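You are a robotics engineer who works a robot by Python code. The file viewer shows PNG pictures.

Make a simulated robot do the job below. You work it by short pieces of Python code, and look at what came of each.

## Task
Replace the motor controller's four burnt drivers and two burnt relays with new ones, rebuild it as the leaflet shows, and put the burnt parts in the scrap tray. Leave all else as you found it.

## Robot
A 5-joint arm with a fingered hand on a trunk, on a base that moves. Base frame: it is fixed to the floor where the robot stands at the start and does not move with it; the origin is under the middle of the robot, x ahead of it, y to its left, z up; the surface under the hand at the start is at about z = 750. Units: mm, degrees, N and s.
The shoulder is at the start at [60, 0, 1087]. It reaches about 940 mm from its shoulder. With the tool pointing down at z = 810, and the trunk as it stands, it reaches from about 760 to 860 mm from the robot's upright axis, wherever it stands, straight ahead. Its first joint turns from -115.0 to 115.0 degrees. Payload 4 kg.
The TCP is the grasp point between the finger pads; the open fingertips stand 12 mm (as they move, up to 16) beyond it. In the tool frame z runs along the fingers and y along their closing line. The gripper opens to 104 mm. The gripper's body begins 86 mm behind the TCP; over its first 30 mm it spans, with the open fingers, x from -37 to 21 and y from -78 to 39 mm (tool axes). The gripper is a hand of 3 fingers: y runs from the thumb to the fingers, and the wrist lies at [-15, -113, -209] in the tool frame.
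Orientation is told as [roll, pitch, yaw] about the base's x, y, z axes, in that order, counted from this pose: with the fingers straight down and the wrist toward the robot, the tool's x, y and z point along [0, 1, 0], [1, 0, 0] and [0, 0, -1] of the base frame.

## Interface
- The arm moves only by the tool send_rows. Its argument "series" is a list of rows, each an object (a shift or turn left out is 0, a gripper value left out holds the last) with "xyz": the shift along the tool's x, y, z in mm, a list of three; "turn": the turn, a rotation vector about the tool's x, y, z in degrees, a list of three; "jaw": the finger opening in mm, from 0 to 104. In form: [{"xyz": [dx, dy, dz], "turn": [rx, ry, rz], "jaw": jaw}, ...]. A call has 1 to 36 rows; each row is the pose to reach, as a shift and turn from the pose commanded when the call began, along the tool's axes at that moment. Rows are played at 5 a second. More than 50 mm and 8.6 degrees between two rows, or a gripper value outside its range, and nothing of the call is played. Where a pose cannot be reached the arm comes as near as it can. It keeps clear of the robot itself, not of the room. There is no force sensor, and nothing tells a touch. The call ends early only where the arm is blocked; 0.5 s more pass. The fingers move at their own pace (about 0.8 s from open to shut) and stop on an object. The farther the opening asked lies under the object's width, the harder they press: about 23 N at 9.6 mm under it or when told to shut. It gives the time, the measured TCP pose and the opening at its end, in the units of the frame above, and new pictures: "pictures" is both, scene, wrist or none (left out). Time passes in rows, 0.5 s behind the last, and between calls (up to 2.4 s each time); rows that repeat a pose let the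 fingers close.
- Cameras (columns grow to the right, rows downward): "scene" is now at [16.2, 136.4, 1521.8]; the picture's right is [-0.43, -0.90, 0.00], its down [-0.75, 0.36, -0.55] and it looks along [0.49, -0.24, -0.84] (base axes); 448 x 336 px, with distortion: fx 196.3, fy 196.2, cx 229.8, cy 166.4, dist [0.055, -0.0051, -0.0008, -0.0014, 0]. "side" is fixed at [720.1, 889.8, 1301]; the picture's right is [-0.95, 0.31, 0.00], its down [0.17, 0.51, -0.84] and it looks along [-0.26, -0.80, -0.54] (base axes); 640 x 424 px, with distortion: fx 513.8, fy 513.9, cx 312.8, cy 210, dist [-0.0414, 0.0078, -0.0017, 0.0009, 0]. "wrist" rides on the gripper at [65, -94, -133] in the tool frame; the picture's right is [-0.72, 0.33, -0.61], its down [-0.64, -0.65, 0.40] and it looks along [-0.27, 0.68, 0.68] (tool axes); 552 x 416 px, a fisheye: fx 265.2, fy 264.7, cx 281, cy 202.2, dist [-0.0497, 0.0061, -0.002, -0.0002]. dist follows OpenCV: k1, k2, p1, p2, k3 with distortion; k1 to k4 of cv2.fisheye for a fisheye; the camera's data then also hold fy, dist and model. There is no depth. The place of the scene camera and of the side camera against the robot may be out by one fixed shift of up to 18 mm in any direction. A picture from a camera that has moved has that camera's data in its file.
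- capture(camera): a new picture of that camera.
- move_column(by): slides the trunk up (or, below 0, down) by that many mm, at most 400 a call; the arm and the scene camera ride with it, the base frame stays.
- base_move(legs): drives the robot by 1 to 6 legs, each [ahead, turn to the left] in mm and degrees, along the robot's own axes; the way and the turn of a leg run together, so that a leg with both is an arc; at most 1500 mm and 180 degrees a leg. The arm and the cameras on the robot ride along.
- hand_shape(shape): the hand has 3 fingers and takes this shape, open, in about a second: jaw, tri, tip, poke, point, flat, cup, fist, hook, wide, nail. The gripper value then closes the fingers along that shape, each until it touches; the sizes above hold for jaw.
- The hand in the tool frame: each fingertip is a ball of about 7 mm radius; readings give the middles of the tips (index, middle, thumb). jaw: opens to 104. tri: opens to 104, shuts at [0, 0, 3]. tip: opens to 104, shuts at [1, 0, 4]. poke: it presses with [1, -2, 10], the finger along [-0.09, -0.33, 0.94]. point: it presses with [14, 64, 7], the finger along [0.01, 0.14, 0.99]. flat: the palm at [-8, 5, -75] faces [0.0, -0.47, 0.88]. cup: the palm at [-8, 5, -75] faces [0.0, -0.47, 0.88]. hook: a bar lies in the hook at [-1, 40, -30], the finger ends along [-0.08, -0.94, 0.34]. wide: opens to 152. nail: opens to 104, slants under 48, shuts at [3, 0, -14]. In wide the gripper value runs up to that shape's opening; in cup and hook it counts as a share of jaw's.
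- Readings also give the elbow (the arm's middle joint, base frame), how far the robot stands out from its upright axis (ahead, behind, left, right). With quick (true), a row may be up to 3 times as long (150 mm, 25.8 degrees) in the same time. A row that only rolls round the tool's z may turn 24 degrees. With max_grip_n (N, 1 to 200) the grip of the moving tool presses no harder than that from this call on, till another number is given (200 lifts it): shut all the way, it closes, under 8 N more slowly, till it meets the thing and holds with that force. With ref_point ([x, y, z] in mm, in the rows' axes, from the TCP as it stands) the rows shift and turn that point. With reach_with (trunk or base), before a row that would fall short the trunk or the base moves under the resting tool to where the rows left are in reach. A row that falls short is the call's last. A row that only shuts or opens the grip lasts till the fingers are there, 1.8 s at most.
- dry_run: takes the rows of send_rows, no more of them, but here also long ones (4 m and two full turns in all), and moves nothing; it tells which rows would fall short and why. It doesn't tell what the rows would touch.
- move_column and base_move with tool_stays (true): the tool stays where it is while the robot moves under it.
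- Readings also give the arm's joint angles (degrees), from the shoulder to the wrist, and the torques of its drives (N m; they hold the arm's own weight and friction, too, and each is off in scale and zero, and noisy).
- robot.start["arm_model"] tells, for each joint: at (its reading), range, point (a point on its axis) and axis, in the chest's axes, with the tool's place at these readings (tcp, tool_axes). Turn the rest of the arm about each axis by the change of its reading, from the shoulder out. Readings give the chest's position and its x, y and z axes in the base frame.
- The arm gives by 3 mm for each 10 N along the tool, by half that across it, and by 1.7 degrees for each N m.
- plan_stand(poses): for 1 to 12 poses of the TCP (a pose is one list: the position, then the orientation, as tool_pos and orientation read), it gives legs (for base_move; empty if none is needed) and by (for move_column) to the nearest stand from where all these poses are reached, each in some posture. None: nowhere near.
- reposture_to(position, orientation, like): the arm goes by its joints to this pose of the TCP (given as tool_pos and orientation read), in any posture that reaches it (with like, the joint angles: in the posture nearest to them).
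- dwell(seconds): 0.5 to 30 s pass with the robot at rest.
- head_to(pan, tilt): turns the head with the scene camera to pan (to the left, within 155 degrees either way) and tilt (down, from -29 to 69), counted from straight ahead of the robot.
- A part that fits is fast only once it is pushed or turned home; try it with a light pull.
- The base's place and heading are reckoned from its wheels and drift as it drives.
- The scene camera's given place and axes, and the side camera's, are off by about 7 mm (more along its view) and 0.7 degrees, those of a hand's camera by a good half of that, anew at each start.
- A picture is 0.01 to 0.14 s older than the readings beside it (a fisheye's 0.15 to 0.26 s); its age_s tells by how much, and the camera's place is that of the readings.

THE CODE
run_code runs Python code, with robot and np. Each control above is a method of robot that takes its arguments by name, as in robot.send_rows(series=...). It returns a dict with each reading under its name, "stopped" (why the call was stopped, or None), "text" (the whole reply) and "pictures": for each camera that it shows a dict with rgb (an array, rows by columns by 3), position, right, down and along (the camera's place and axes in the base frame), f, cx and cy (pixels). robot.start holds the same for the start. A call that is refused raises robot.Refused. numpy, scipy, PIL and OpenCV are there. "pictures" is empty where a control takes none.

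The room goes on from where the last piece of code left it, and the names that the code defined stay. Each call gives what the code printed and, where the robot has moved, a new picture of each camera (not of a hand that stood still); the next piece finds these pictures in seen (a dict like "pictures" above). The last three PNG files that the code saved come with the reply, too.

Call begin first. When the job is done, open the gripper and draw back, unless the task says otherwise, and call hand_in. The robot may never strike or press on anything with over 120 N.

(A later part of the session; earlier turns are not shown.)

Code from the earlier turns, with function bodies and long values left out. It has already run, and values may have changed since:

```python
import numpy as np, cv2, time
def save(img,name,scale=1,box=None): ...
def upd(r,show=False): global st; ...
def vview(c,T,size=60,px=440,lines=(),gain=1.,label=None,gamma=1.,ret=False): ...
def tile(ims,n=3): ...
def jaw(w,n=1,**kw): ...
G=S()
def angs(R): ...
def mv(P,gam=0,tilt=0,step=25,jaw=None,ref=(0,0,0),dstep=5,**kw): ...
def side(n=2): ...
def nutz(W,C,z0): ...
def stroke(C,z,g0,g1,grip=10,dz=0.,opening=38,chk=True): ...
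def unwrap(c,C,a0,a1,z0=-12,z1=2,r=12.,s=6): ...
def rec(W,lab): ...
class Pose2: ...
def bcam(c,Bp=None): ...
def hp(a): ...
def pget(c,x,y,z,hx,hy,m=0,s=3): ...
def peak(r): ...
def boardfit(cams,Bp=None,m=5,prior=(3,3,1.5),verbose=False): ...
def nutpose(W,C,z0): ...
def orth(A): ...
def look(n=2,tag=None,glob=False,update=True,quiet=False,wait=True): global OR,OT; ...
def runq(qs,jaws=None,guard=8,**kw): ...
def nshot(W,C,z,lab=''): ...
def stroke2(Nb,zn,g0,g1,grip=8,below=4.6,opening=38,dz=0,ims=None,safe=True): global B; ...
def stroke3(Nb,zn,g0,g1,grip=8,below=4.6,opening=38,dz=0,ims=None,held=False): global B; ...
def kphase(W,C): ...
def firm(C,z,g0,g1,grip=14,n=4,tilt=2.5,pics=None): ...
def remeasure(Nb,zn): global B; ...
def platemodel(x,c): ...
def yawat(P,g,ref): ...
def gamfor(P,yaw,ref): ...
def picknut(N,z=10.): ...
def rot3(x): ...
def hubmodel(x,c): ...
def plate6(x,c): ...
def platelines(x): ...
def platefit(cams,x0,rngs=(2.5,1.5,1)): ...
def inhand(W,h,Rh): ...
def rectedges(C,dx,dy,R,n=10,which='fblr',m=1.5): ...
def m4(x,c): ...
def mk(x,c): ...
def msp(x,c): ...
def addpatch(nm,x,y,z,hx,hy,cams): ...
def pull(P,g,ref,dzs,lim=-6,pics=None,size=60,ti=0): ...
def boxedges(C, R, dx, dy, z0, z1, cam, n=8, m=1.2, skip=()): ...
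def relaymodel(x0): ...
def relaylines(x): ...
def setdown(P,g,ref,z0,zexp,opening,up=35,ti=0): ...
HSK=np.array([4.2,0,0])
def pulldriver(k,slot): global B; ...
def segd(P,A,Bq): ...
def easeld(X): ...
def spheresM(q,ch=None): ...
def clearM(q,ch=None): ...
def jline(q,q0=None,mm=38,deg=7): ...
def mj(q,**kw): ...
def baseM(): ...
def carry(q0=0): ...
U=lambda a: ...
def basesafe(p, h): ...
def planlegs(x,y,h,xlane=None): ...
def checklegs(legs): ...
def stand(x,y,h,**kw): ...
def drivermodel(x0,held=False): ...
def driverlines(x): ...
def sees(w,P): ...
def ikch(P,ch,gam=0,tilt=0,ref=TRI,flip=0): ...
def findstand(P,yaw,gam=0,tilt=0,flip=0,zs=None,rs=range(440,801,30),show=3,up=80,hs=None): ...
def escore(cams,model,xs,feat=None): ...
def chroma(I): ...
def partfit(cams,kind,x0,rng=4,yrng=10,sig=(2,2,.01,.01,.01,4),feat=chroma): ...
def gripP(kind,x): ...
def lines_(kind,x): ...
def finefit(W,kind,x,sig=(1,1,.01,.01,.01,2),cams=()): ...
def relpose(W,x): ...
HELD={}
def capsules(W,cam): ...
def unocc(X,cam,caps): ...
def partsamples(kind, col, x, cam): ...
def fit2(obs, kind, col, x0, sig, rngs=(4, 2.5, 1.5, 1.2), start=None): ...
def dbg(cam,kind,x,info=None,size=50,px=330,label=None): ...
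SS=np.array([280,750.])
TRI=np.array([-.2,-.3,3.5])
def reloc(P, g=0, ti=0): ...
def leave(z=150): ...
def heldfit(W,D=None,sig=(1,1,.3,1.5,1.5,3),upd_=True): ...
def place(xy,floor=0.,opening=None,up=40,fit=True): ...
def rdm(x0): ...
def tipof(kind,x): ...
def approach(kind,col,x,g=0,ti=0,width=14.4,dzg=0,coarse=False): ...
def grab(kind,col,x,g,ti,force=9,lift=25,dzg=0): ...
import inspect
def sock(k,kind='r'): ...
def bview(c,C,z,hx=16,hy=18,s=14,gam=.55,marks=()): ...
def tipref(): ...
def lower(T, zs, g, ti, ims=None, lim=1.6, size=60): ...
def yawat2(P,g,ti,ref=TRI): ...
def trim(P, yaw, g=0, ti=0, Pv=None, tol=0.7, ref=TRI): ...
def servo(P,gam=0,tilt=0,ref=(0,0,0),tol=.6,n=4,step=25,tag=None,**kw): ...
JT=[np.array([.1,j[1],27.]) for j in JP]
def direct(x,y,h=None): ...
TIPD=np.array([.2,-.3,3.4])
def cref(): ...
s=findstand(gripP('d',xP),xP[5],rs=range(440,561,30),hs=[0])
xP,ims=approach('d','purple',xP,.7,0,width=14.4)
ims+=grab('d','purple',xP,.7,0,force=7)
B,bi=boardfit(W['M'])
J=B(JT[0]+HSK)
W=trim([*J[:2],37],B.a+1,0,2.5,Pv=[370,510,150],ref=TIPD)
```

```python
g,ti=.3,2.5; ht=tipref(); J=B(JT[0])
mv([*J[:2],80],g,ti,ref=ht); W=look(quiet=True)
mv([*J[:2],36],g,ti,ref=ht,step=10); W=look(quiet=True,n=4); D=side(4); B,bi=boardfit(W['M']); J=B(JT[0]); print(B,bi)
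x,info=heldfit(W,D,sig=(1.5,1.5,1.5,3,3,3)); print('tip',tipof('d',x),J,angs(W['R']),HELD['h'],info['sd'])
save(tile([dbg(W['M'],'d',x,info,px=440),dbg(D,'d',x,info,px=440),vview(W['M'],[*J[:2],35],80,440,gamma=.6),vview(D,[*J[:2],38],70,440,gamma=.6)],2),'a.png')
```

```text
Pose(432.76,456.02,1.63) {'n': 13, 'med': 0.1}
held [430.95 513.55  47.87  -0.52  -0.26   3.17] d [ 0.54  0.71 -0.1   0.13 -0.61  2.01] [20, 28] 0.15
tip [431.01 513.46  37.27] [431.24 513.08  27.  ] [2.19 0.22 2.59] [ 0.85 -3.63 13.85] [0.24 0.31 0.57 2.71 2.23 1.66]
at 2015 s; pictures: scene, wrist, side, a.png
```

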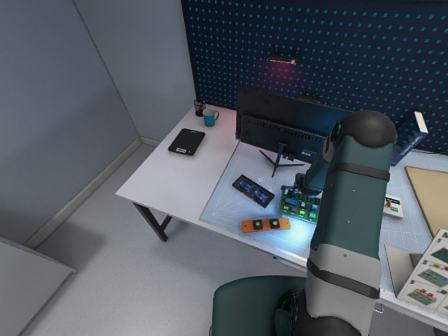

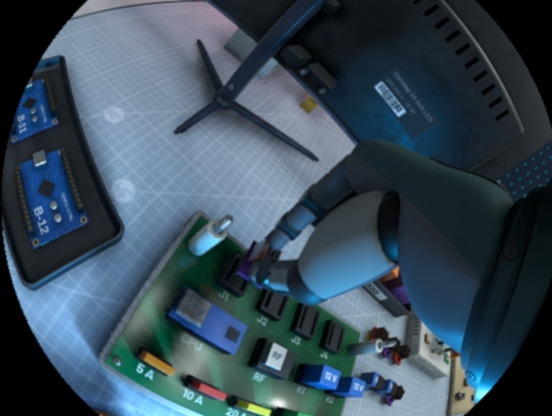

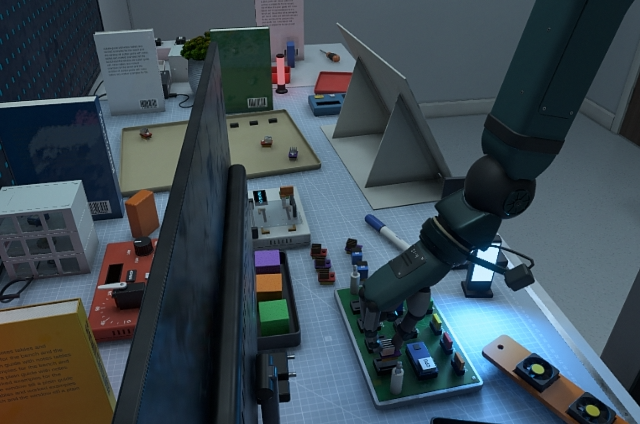

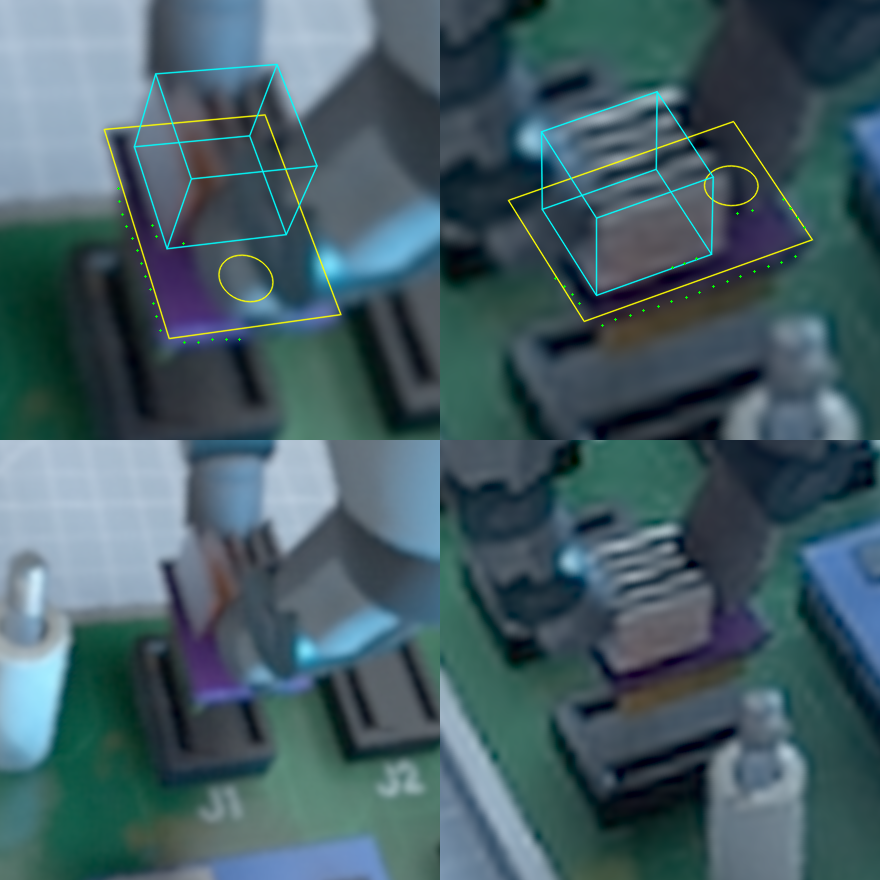

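```python
HELD['h']=np.array([.5,-4.1,13.8]); HELD['R']=W['R'].T@rot3([-.4,0,angs(W['R'])[0]])
ht=tipref(); B=Pose2(432.95,456.03,1.62); J=B(JT[0]); g=.5
W=servo(np.array([*J[:2],26.]),g,ti,ref=ht,tol=(.45,.4,1),n=5,step=4)
def lowerd(T,zs,g,ti,ims,lim=1.3):
    ht=tipref()
    for z in zs:
        mv([T[0],T[1],z],g,ti,ref=ht,step=1.3); W=look(update=False,quiet=True,n=2); a=W['p']+W['R']@ht; D=side(3)
        x,info=fit2([(W['M'],W,None),(D,W,None)],HELD['kind'],HELD['col'],inhand(W,HELD['h'],HELD['R']),(1,1,1,2,2,3),rngs=(3,2,1.3))
        Bn,bi=boardfit(W['M'])
        print('cmd %.1f'%z,'hand e',(a-[T[0],T[1],z]).round(2),'at %.1f'%a[2],'part',x.round(1),'w',st['gripper_width'],Bn,bi['n'])
        ims.append(np.vstack([vview(W['M'],[T[0],T[1],27],50,300,gamma=.55,label='%.1f'%z),vview(D,[T[0],T[1],27],50,300,gamma=.55)]))
        if a[2]-z>lim: break
    return W,x
ims=[]; W,x=lowerd(J[:2],[24.3,22.8,21.3,19.8,18.3],g,ti,ims)
save(np.hstack(ims),'a.png')
```

```text
#608 servo [431.44 513.09  26.  ] e [ 0.41 -0.37  0.38] ang [1.92 0.37 2.48] it 4 w 7.8 n 1181 0.98
cmd 24.3 hand e [-0.11 -0.55  0.26] at 24.6 part [431.6 513.1  35.2   0.3   0.4   0.7] w 8.7 Pose(432.77,456.07,1.64) 12
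cmd 22.8 hand e [-0.13 -0.6   0.49] at 23.3 part [431.4 513.   33.9  -0.4   0.7  -1.4] w 8.8 Pose(432.75,456.06,1.63) 12
cmd 21.3 hand e [-0.2  -0.6   1.05] at 22.3 part [431.5 512.7  32.8  -0.1   0.4  -1.4] w 8.7 Pose(432.76,456.04,1.65) 11
cmd 19.8 hand e [-0.46  0.45  1.51] at 21.3 part [431.5 513.   32.   -0.1  -0.2   2.1] w 8.8 Pose(432.76,456.00,1.63) 12
at 2024 s; pictures: scene, wrist, side, a.png
```

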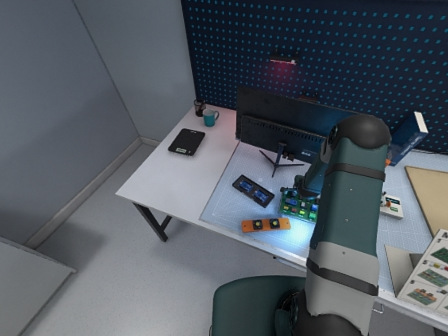

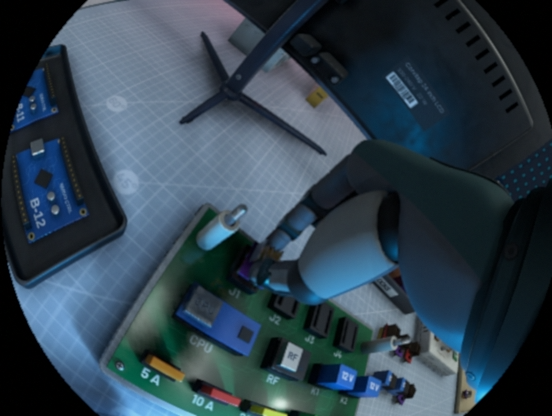

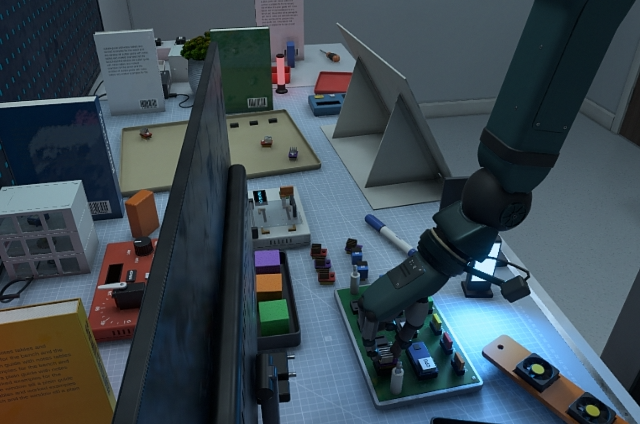

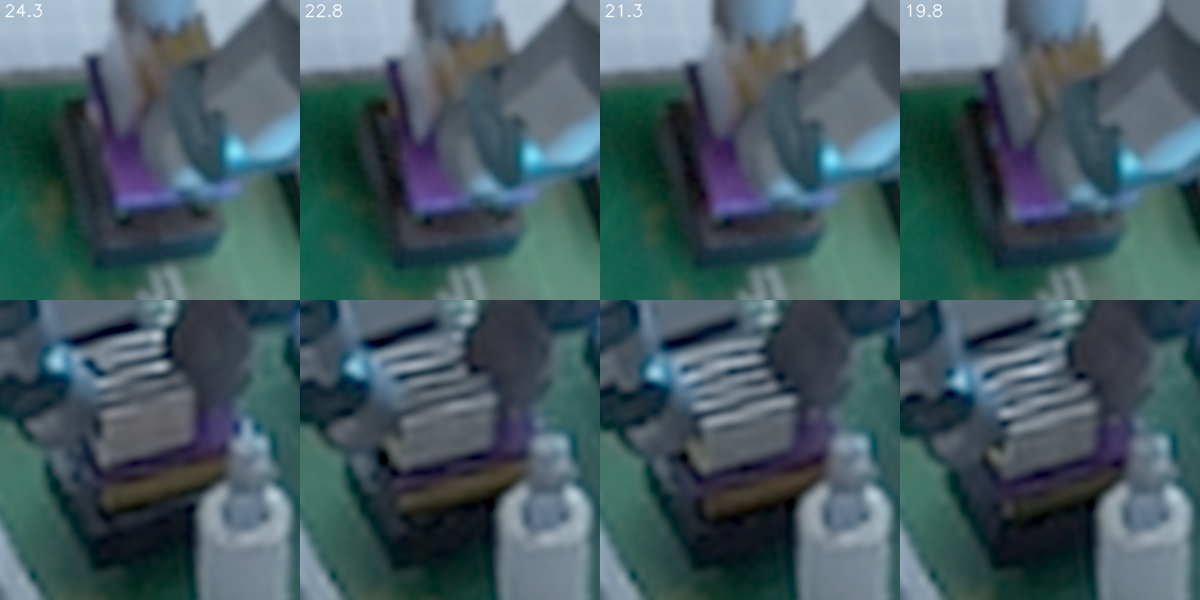

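```python
W=look(update=False,quiet=True,n=8); D=side(8); x0=inhand(W,HELD['h'],HELD['R'])
x,info=fit2([(W['M'],W,None),(D,W,None)],'d','purple',x0,(2,2,1,6,4,3),rngs=(3,2,1.3)); print(x0,x,info['sd'],W['err'],st['fingertips'])
def blades(x):
    R=rot3(x[3:6]); return [(np.array([x[:3]+R@[u,s*7,w] for u,w in ((-10.5,-4),(-10.5,-10.6),(10.5,-10.6),(10.5,-4))]),(255,128,0)) for s in (1,-1)]
def slots(k): return [(B(np.array([JT[k]+[u,s*7,-4.2] for u in (-11.5,11.5)])),(0,255,0)) for s in (1,-1)]
ims=[vview(c,[*J[:2],28],45,520,gamma=.5,gain=1.2,lines=l) for c in (W['M'],D) for l in ([],driverlines(x)+blades(x)+slots(0))]
save(tile(ims,2),'a.png')
```

```text
[431.   513.6   31.88  -0.2    0.05   1.97] [431.47 513.08  31.91   0.65  -0.48   1.59] [0.24 0.24 0.62 4.21 2.3  1.16] [-0.46  0.52  1.48] [[0.2, 13.0, 3.8], [-8.1, -1.5, -58.1], [-0.6, -13.5, 2.6]]
at 2025 s; pictures: scene, wrist, side, a.png
```

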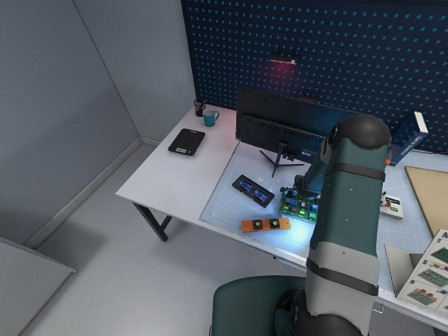

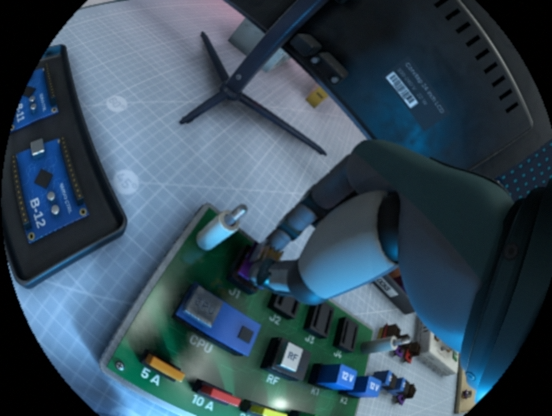

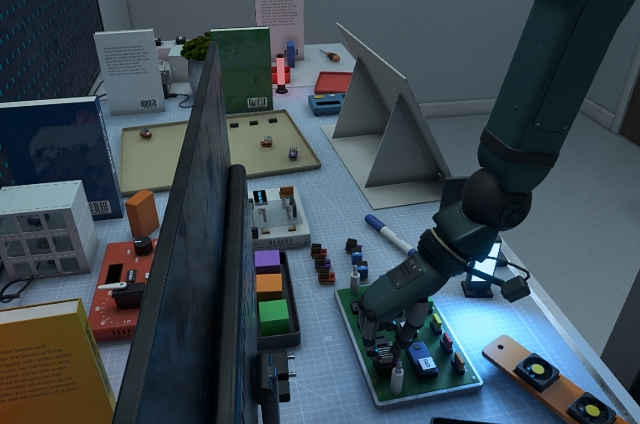

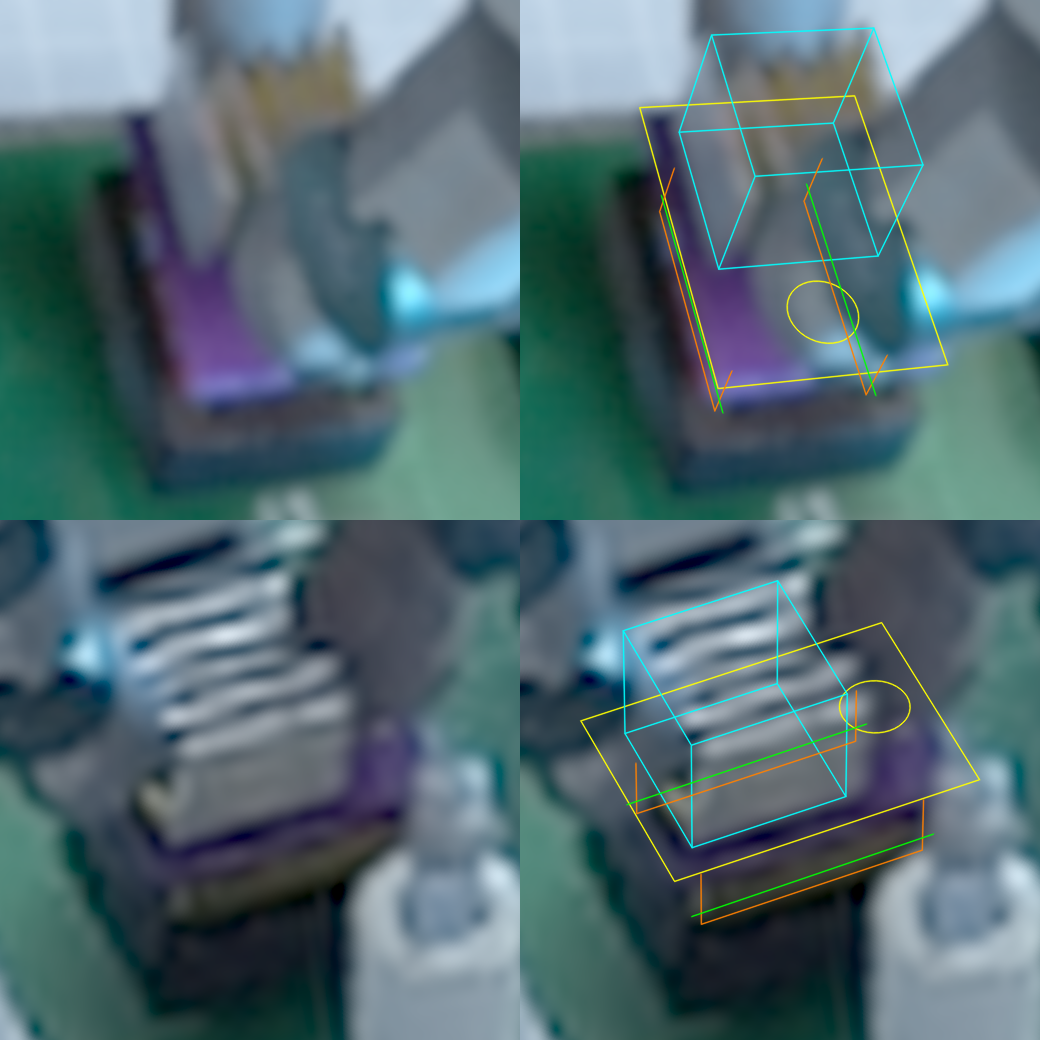

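```python
jaw(0,max_grip_n=10)
ims=[]; W,x=lowerd(J[:2]+[0,-.2],[18.5,17.2,16,14.8],g,ti,ims,lim=3.6)
save(np.hstack(ims),'a.png'); print(st['fingertips'])
```

```text
cmd 18.5 hand e [-0.57 -0.55  2.12] at 20.6 part [431.7 512.7  31.3   0.1   1.2   3.4] w 8.8 Pose(432.77,455.97,1.62) 12
cmd 17.2 hand e [-0.69 -0.2   2.76] at 20.0 part [431.9 512.5  30.4  -0.   -0.4   2.8] w 8.8 Pose(432.77,456.00,1.62) 12
cmd 16.0 hand e [-0.8   0.01  3.64] at 19.6 part [431.4 513.   30.4   0.1   0.8   2.3] w 8.8 Pose(432.76,456.03,1.63) 12
[[2.1, 11.4, 3.2], [-8.1, -1.5, -58.1], [0.7, -13.0, 3.0]]
at 2028 s; pictures: scene, wrist, side, a.png
```

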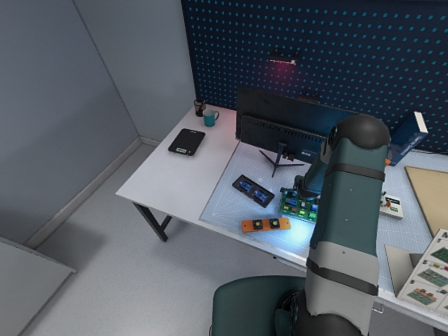

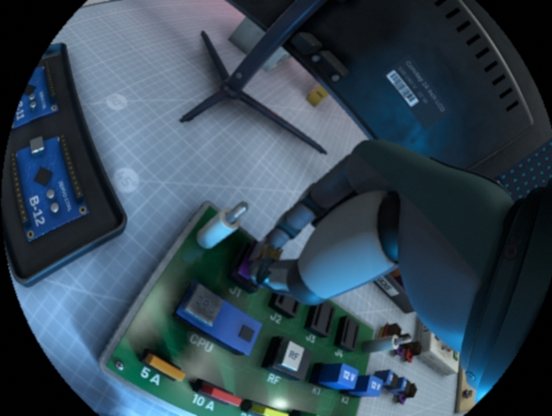

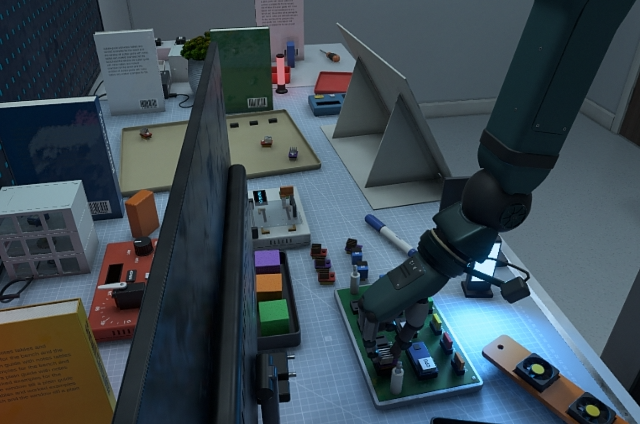

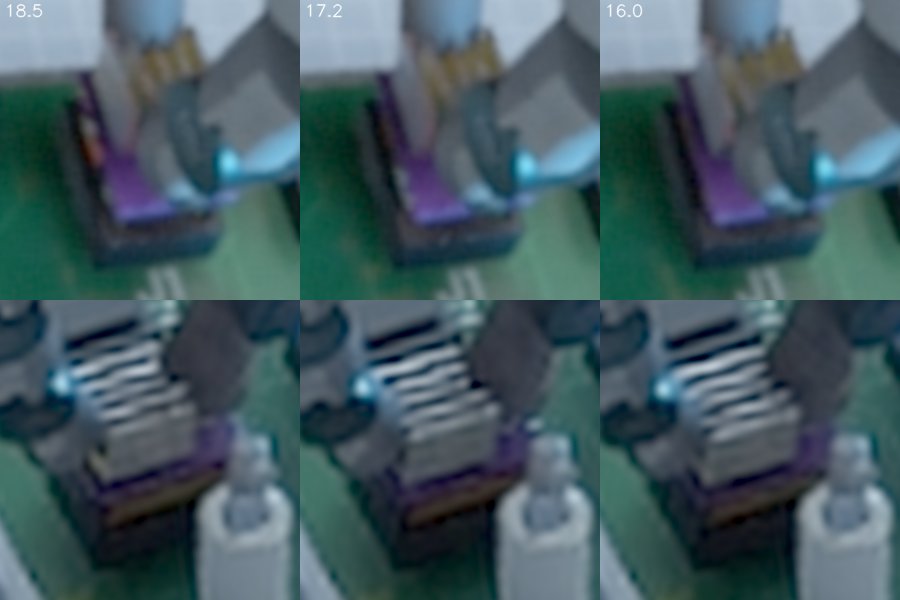

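```python
ht=tipref(); mv([*J[:2],19.],g,ti,ref=ht,step=3); jaw(24,max_grip_n=5); mv([*J[:2],45],g,ti,ref=ht,step=6); W=look(quiet=True,n=4); D=side(4)
x,info=fit2([(W['M'],W,None),(D,W,None)],'d','purple',[*J[:2],30.4,0,0,B.a],[1,1,2,2,2,2]); print(x,info['n'],info['med'])
ims=[dbg(W['M'],'d',x,info,px=440),dbg(D,'d',x,info,px=440)]
mv([*J[:2],105],0,0,ref=TIPD); upd(robot.hand_shape(shape='poke')); print(st['fingertips'],st['gripper_width']); W=look(quiet=True); D=side(2)
ims+=[vview(W['M'],W['p'],140,440,gamma=.6),vview(D,W['p']+[0,0,10],160,440,gamma=.6)]
save(tile(ims,2),'a.png')
```

```text
[430.49 513.46  31.81  -1.04  -4.06   1.71] [44, 57] 0.2
[[0.1, 6.1, 4.7], [-9.3, -3.1, -41.6], [11.0, 2.9, -38.8]] 0.0
at 2035 s; pictures: scene, wrist, side, a.png
```

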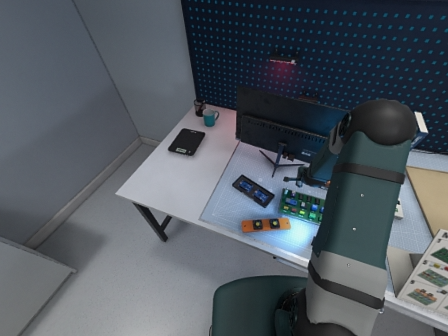

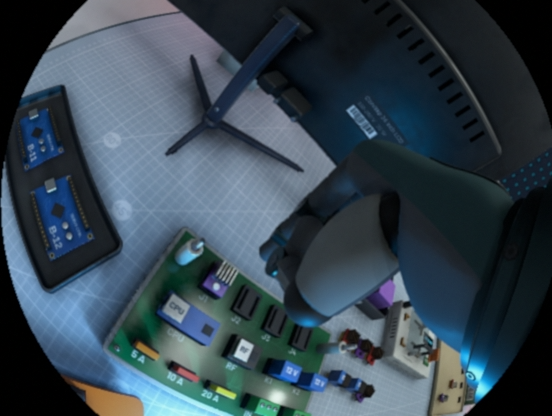

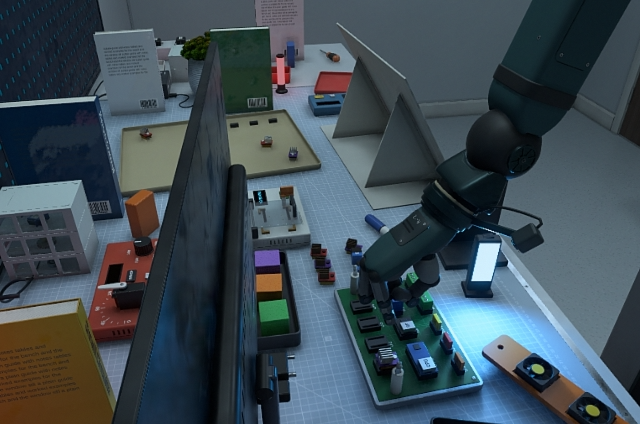

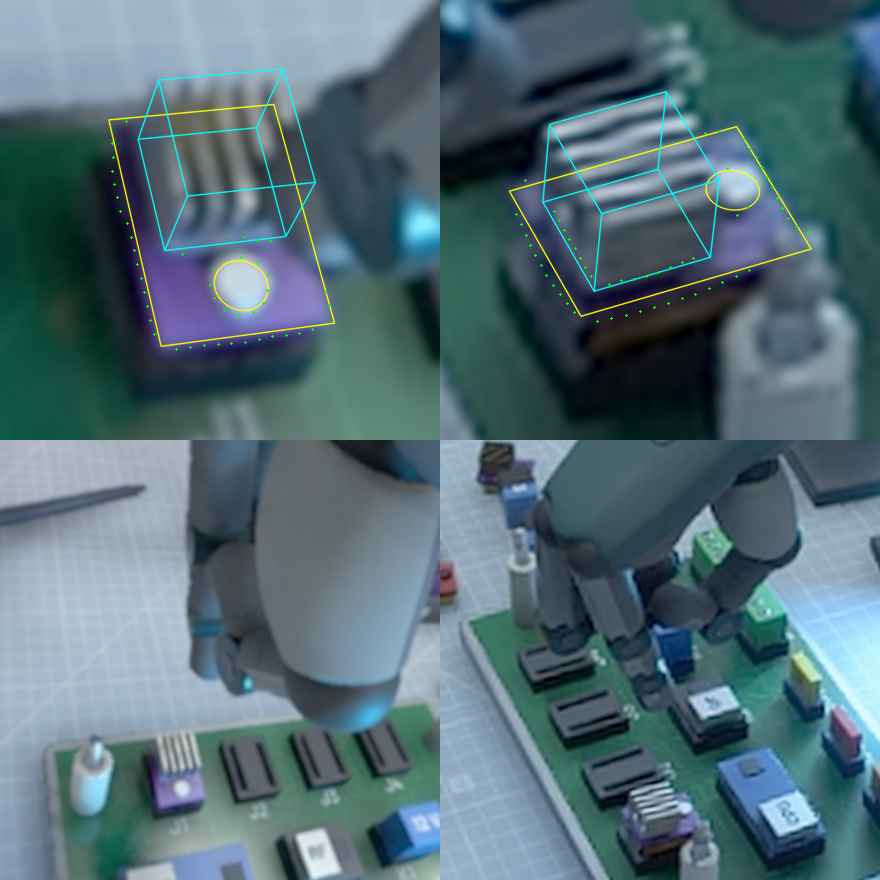

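```python
for w in (0,0,0):
    jaw(w,n=3,max_grip_n=200); print(st['fingertips'],st['gripper_width'])
W=look(quiet=True,n=3); D=side(3); t=np.array([1.6,.3,3.4]); c=W['p']+W['R']@t
def ballc(c,cam,r=7):
    d=c-cam['position']; d/=np.linalg.norm(d); a=np.cross(d,[0,0,1]); a/=np.linalg.norm(a); b=np.cross(d,a); th=np.linspace(0,2*np.pi,30)[:,None]; return c+r*(a*np.cos(th)+b*np.sin(th))
save(tile([vview(cam,c,70,440,gamma=.55,lines=[ballc(c,cam)]) for cam in (W['M'],D)],2),'a.png')
```

```text
[[1.8, 1.5, 2.7], [-8.8, -4.6, -47.5], [6.1, -2.6, -40.5]] 0.0
[[1.8, 1.5, 2.7], [-8.8, -4.6, -47.5], [6.1, -2.6, -40.5]] 0.0
[[1.8, 1.5, 2.7], [-8.8, -4.6, -47.5], [6.1, -2.6, -40.5]] 0.0
at 2038 s; pictures: scene, wrist, side, a.png
```

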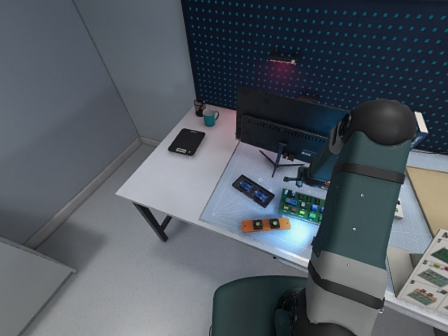

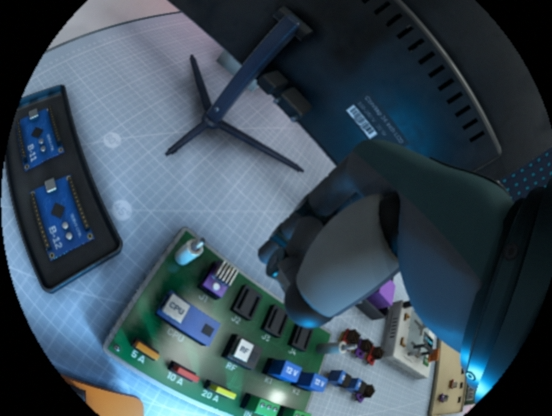

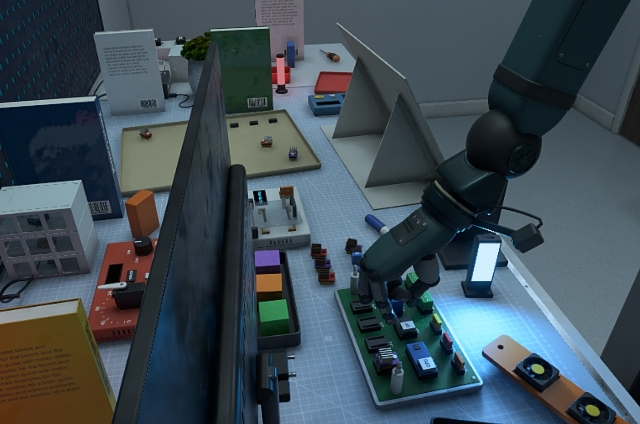

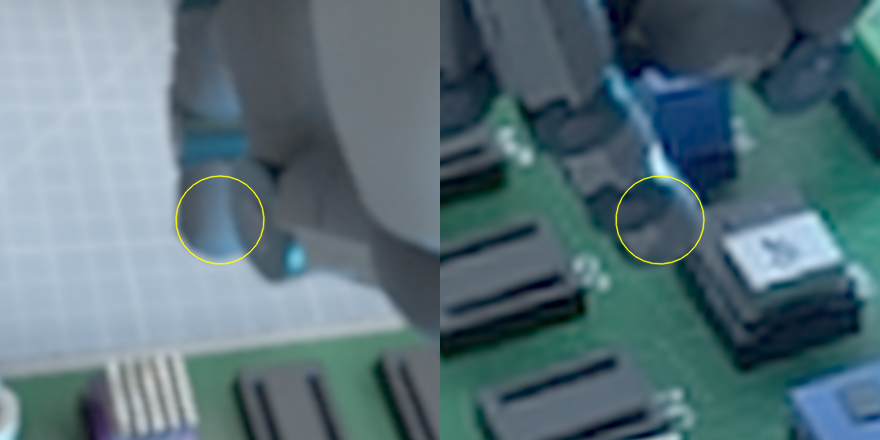

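```python
POKE=np.array([1.6,.8,3.2])
def press(T,ztop,zhome,ims,lim=7.5,g=0,ti=0,size=50):
    # T: xy of the press, ztop: present top, zhome: top when seated
    mv([*T,ztop+30],g,ti,ref=POKE,step=15); look(quiet=True); servo(np.array([*T,ztop+11]),g,ti,ref=POKE,tol=(.6,.6,1),n=3,step=8)
    z=ztop+6
    while True:
        mv([*T,z],g,ti,ref=POKE,step=1.3); W=look(update=False,quiet=True,n=1); a=W['p']+W['R']@POKE; D=side(2); Bn,bi=boardfit(W['M'])
        print('cmd %.1f'%z,'e',(a-[*T,z]).round(2),'ball bottom %.1f'%(a[2]-7),st['fingertips'][0],Bn,bi['n'])
        ims.append(vview(D,[*T,zhome-6],size,260,gamma=.55,label='%.1f'%z))
        t=np.array(st['fingertips'][0])
        if a[2]-z>lim or z<zhome+7-lim-4 or np.linalg.norm((t-POKE)[:2])>5.5: break
        z-=1.7
    mv([*T,ztop+12],g,ti,ref=POKE,step=3); mv([*T,ztop+45],g,ti,ref=POKE,step=12)
ims=[]; press(B(JT[0]+[2.5,0,0])[:2],44.8,40,ims)
W=look(quiet=True,n=4); D=side(4)
x,info=fit2([(W['M'],None,None),(D,None,None)],'d','purple',[*J[:2],27,0,0,B.a],[1,1,2,2,2,2]); print(x,info['n'],info['med'])
save(tile(ims,5),'a.png'); save(tile([dbg(W['M'],'d',x,info,px=440),dbg(D,'d',x,info,px=440)],2),'b.png')
```

```text
#621 servo [433.94 513.16  55.8 ] e [ 0.31  0.12 -0.35] ang [ 2.31  0.04 -0.07] it 1 w 0.0 n 1242 0.98
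cmd 50.8 e [ 0.09 -0.15  1.57] ball bottom 45.4 [2.2, 3.1, 3.5] Pose(432.84,456.06,1.65) 12
cmd 49.1 e [0.55 0.3  1.44] ball bottom 43.5 [3.2, -3.1, 1.7] Pose(432.80,456.08,1.65) 11
cmd 47.4 e [-1.2  -0.04  2.78] ball bottom 43.2 [3.4, -2.9, 2.2] Pose(432.84,456.11,1.66) 11
cmd 45.7 e [-0.38  0.92  4.7 ] ball bottom 43.4 [1.9, 1.1, 3.5] Pose(432.81,456.04,1.64) 11
cmd 44.0 e [1.06 0.89 5.64] ball bottom 42.6 [2.3, 0.9, 3.2] Pose(432.78,456.06,1.62) 11
cmd 42.3 e [1.13 0.88 7.26] ball bottom 42.6 [2.1, 0.5, 3.0] Pose(432.83,456.06,1.65) 12
cmd 40.6 e [1.2  1.08 9.32] ball bottom 42.9 [1.6, 1.0, 2.9] Pose(432.80,456.06,1.64) 12
[433.33 513.91  30.78  -1.51  13.93   2.58] [51, 51] 0.21
at 2054 s; pictures: scene, wrist, side, a.png, b.png
```

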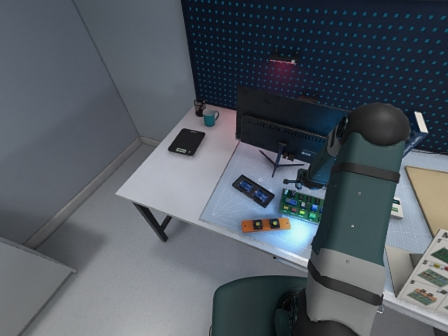

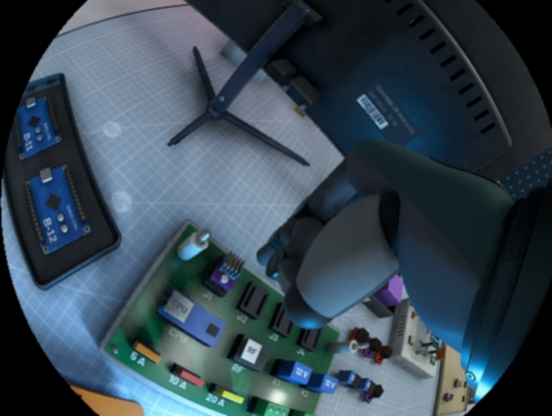

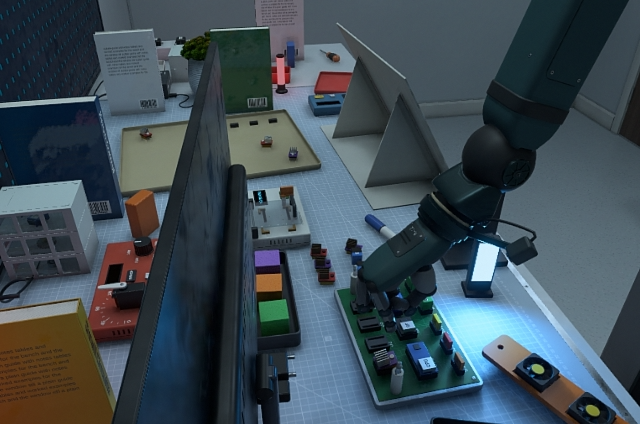

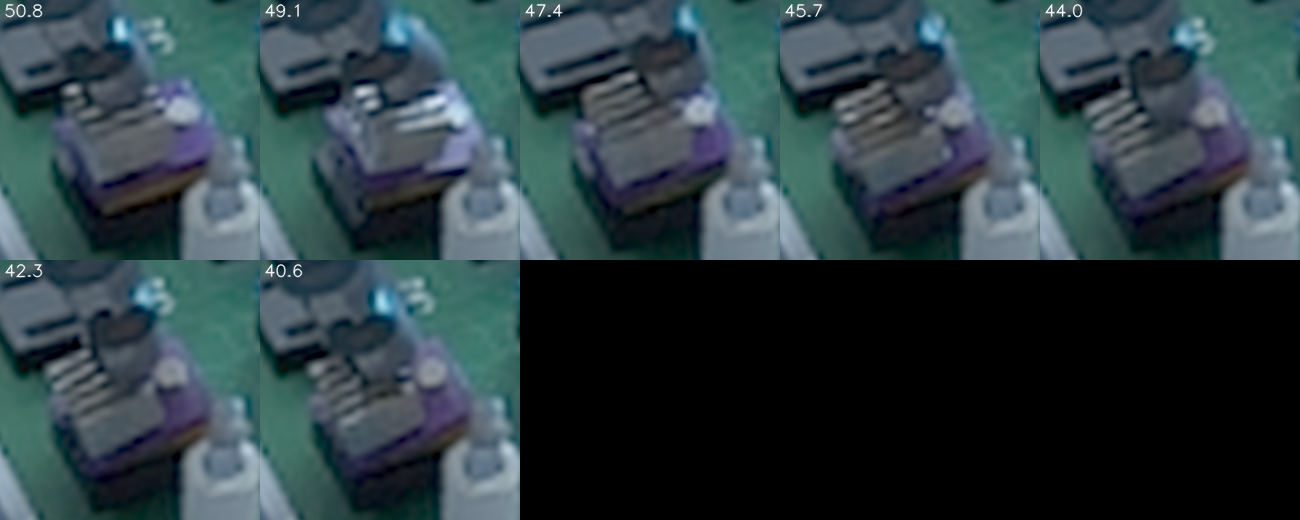

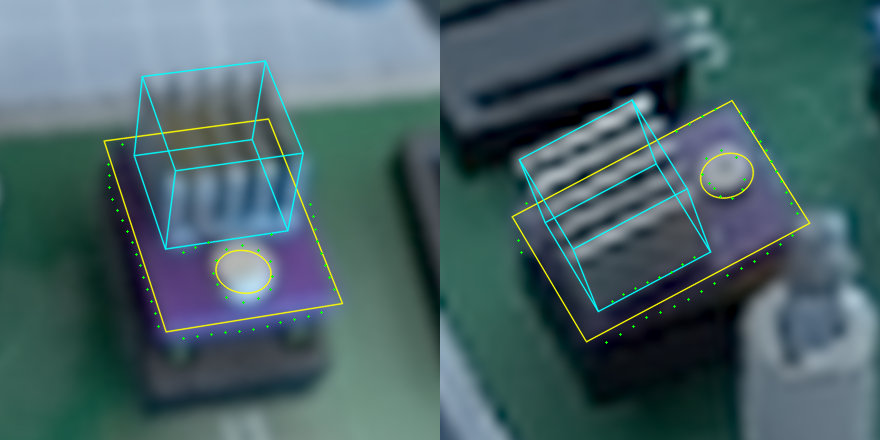

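```python
ti=15; ims=[]
def bp(k,u,z): return np.r_[B(JT[k]+[u,0,0])[:2]+[0,.4],z]
mv(bp(0,-9.3,75),0,ti,ref=POKE,step=10); look(quiet=True); print(clearM(G.q)); servo(bp(0,-9.3,46),0,ti,ref=POKE,tol=(.6,.6,1),n=3,step=8)
for u,z in ((-9.3,42.5),(-9.5,41),(-10,39.4),(-10.5,37.8),(-11,36.2),(-11.4,34.6),(-11.6,33),(-11.6,31.5),(-11.6,30)):
    P=bp(0,u,z); mv(P,0,ti,ref=POKE,step=1.7); W=look(update=False,quiet=True,n=1); a=W['p']+W['R']@POKE; D=side(2); Bn,bi=boardfit(W['M'])
    print('cmd %.1f'%z,'e',(a-P).round(2),'ball bottom %.1f'%(a[2]-7),st['fingertips'][0],Bn,bi['n'])
    ims.append(vview(D,[*J[:2],32],50,260,gamma=.55,label='%.1f'%z))
    if a[2]-z>5 or np.linalg.norm((np.array(st['fingertips'][0])-POKE)[:2])>5.5: break
save(tile(ims,5),'a.png')
```

```text
(97, 'lamp', 6)
#633 servo [422.14 513.23  46.  ] e [-0.08  0.27 -0.04] ang [ 2.22  0.2  14.78] it 3 w 0.0 n 993 0.98
cmd 42.5 e [0.26 0.43 0.78] ball bottom 36.3 [1.9, -2.0, 1.8] Pose(432.69,455.99,1.64) 11
cmd 41.0 e [0.1  1.45 0.43] ball bottom 34.4 [1.9, -2.0, 1.8] Pose(432.70,456.05,1.66) 11
cmd 39.4 e [0.9  0.61 1.12] ball bottom 33.5 [1.9, -2.0, 1.8] Pose(432.72,456.06,1.68) 11
cmd 37.8 e [-0.19  0.4   1.46] ball bottom 32.3 [1.8, 2.4, 4.7] Pose(432.74,455.95,1.68) 10
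cmd 36.2 e [0.18 0.52 2.5 ] ball bottom 31.7 [2.3, 0.1, 3.0] Pose(432.72,456.07,1.68) 10
cmd 34.6 e [0.46 0.85 3.83] ball bottom 31.4 [2.5, 1.1, 3.0] Pose(432.72,456.04,1.68) 10
cmd 33.0 e [-0.39  0.99  1.22] ball bottom 27.2 [3.5, -8.4, -0.9] Pose(432.73,456.02,1.71) 11
at 2067 s; pictures: scene, wrist, side, a.png
```

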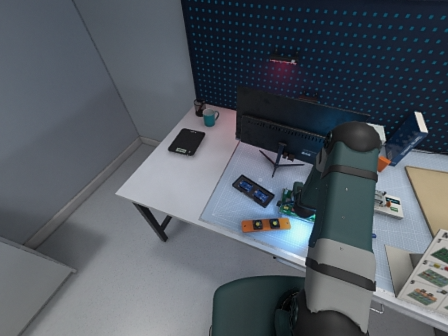

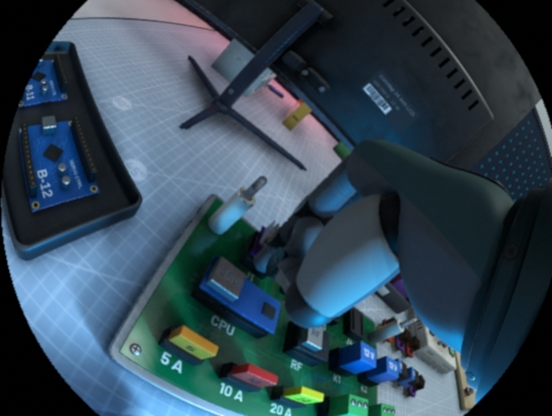

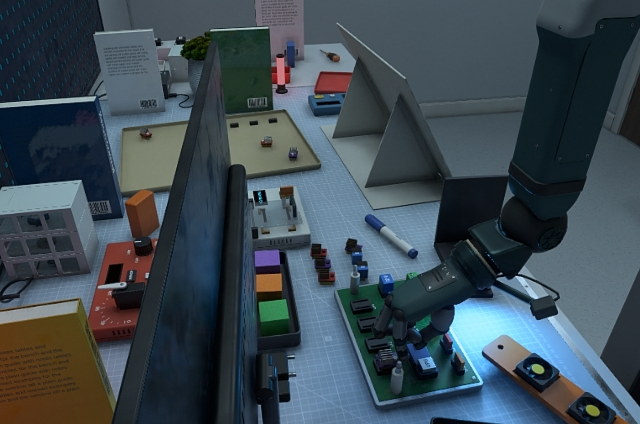

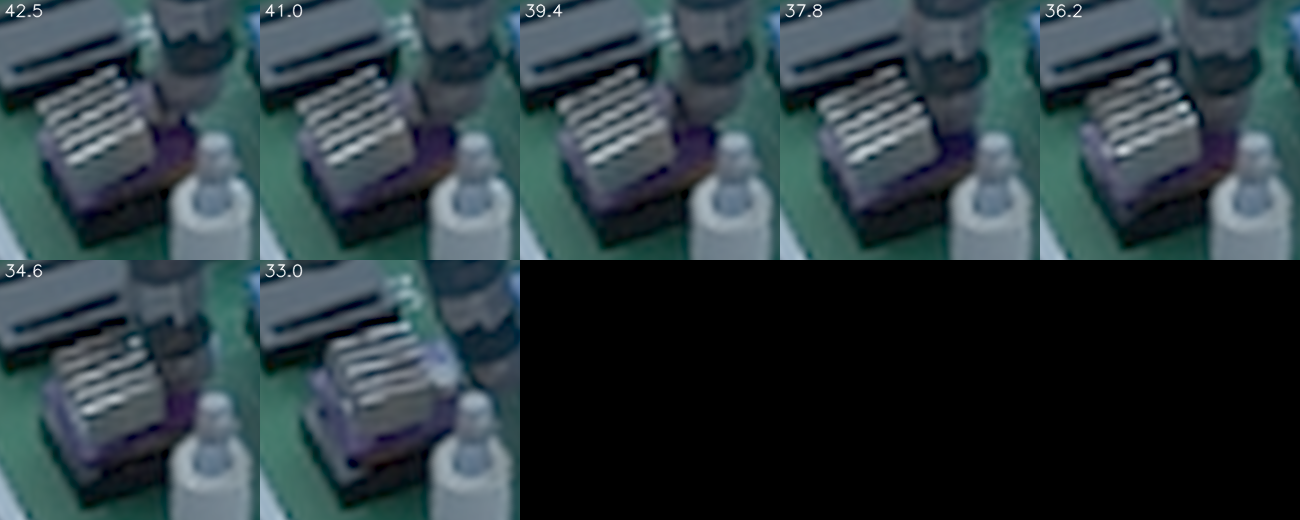

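```python
mv(bp(0,-15,38),0,ti,ref=POKE,step=2); mv(bp(0,-17,55),0,ti,ref=POKE,step=5); mv(bp(0,-5,85),0,0,ref=POKE,step=10)
W=look(quiet=True,n=4); D=side(4)
def dfit(obs,k,col,z0=30,pitches=(-10,0,10)):
    J=B(JT[k]); best=None
    for p in pitches:
        x,info=fit2(obs,'d',col,[J[0]+p*.12,J[1],z0,0,p,B.a],[2,1,2,3,8,2]); sc=sum(info['n'])/(info['med']+.15)
        if best is None or sc>best[0]: best=(sc,x,info)
    print('driver',best[1],'in board',B.inv(best[1][:3]).round(2),best[2]['n'],best[2]['med']); return best[1],best[2]
x,info=dfit([(W['M'],None,None),(D,None,None)],0,'purple'); print(boardfit(W['M']))
save(tile([dbg(W['M'],'d',x,info,px=440),dbg(D,'d',x,info,px=440),vview(W['M'],x[:3],50,440,gamma=.55),vview(D,x[:3],50,440,gamma=.55)],2),'a.png')
```

```text
driver [433.55 513.63  31.32  -0.42  12.93   3.04] in board [ 2.23 57.56 31.32] [51, 53] 0.17
(Pose(432.92,456.17,1.68), {'n': 15, 'med': 0.09})
at 2071 s; pictures: scene, wrist, side, a.png
```

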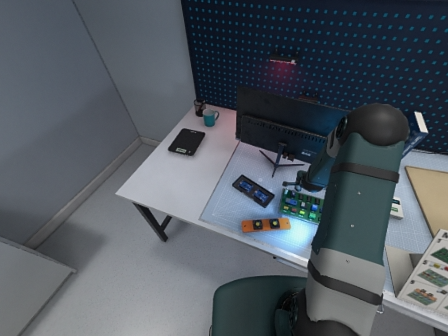

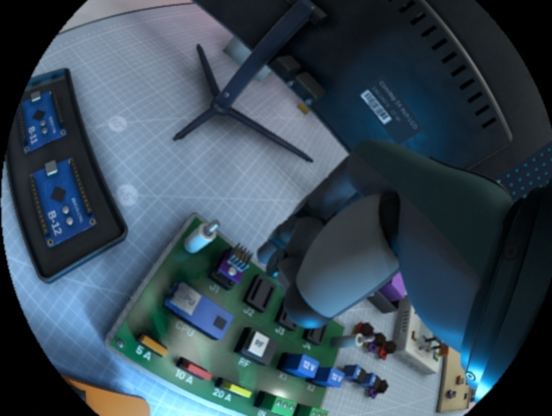

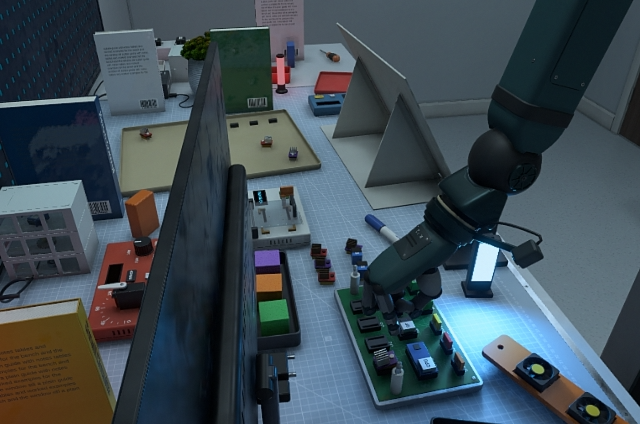

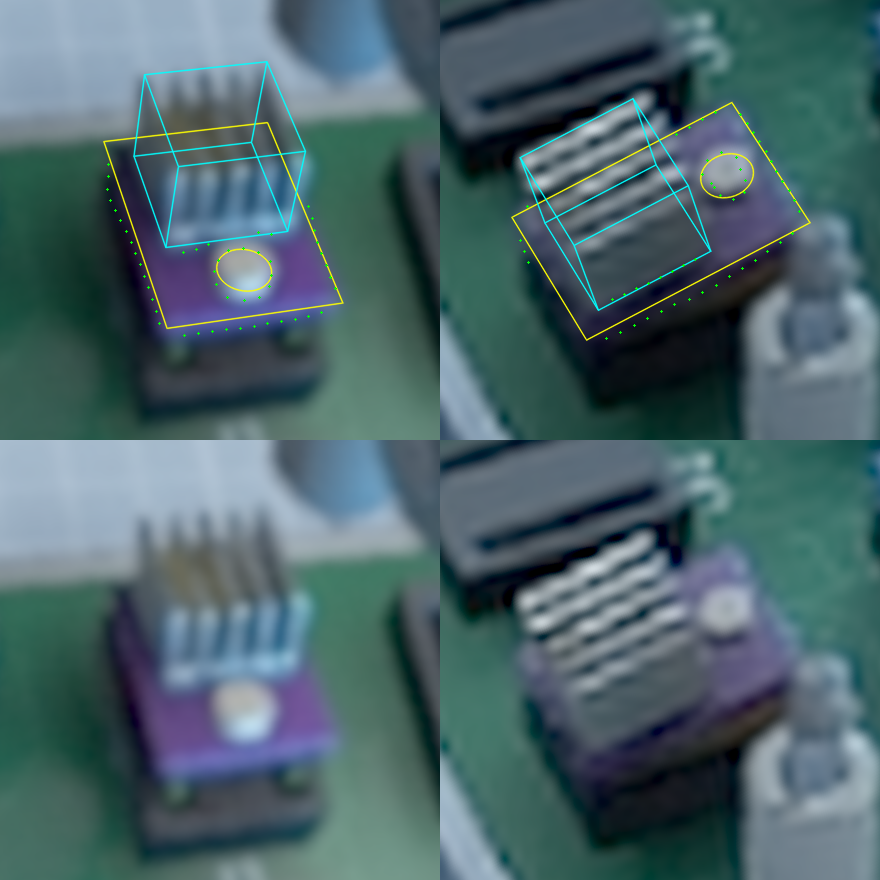

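```python
mv(bp(0,6,95),0,0,ref=POKE,step=10); upd(robot.hand_shape(shape='tri')); jaw(30,max_grip_n=8)
def bq(k,u,z,v=0): return np.r_[B(JT[k]+[u,v,0])[:2],z]
g=.4
mv(bq(0,7,62,.3),g,0,ref=TRI,step=12); W=look(quiet=True); B,bi=boardfit(W['M']); print(B,bi); W=servo(bq(0,7,41.5,.3),g,0,ref=TRI,step=4,tol=.7,n=3)
ims=[]
def two(lab,k=0):
    W=look(update=False,quiet=True,n=2); D=side(3); C=bq(k,2,32); ims.append(np.vstack([vview(W['M'],C,55,300,gamma=.55,label=lab),vview(D,C,55,300,gamma=.55)])); return W,D
two('open'); jaw(0,max_grip_n=3); two('3N'); print(st['gripper_width'],st['fingertips'])
mv(bq(0,4.6,41.7,.1),g,0,ref=TRI,step=1.5); two('moved'); jaw(0,max_grip_n=10); W,D=two('10N'); print(st['gripper_width'],st['fingertips'],W['err'])
x,info=dfit([(W['M'],W,None),(D,W,None)],0,'purple',z0=31.5)
save(np.hstack(ims),'a.png')
```

```text
Pose(432.78,456.07,1.68) {'n': 13, 'med': 0.08}
#644 servo [438.2  513.63  41.5 ] e [-0.64  0.42 -0.21] ang [2.   0.45 0.37] it 2 w 30.8 n 1140 0.98
13.3 [[9.2, 13.5, 4.8], [-8.0, 13.7, 4.2], [1.7, -18.2, 3.0]]
11.8 [[9.1, 12.7, 4.8], [-9.5, 11.7, 3.7], [0.4, -13.8, 2.6]] [ 0.9  -0.52 -0.18]
driver [431.97 512.83  30.78   1.45   4.91   2.25] in board [ 0.85 56.76 30.78] [20, 24] 0.12
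at 2084 s; pictures: scene, wrist, side, a.png
```

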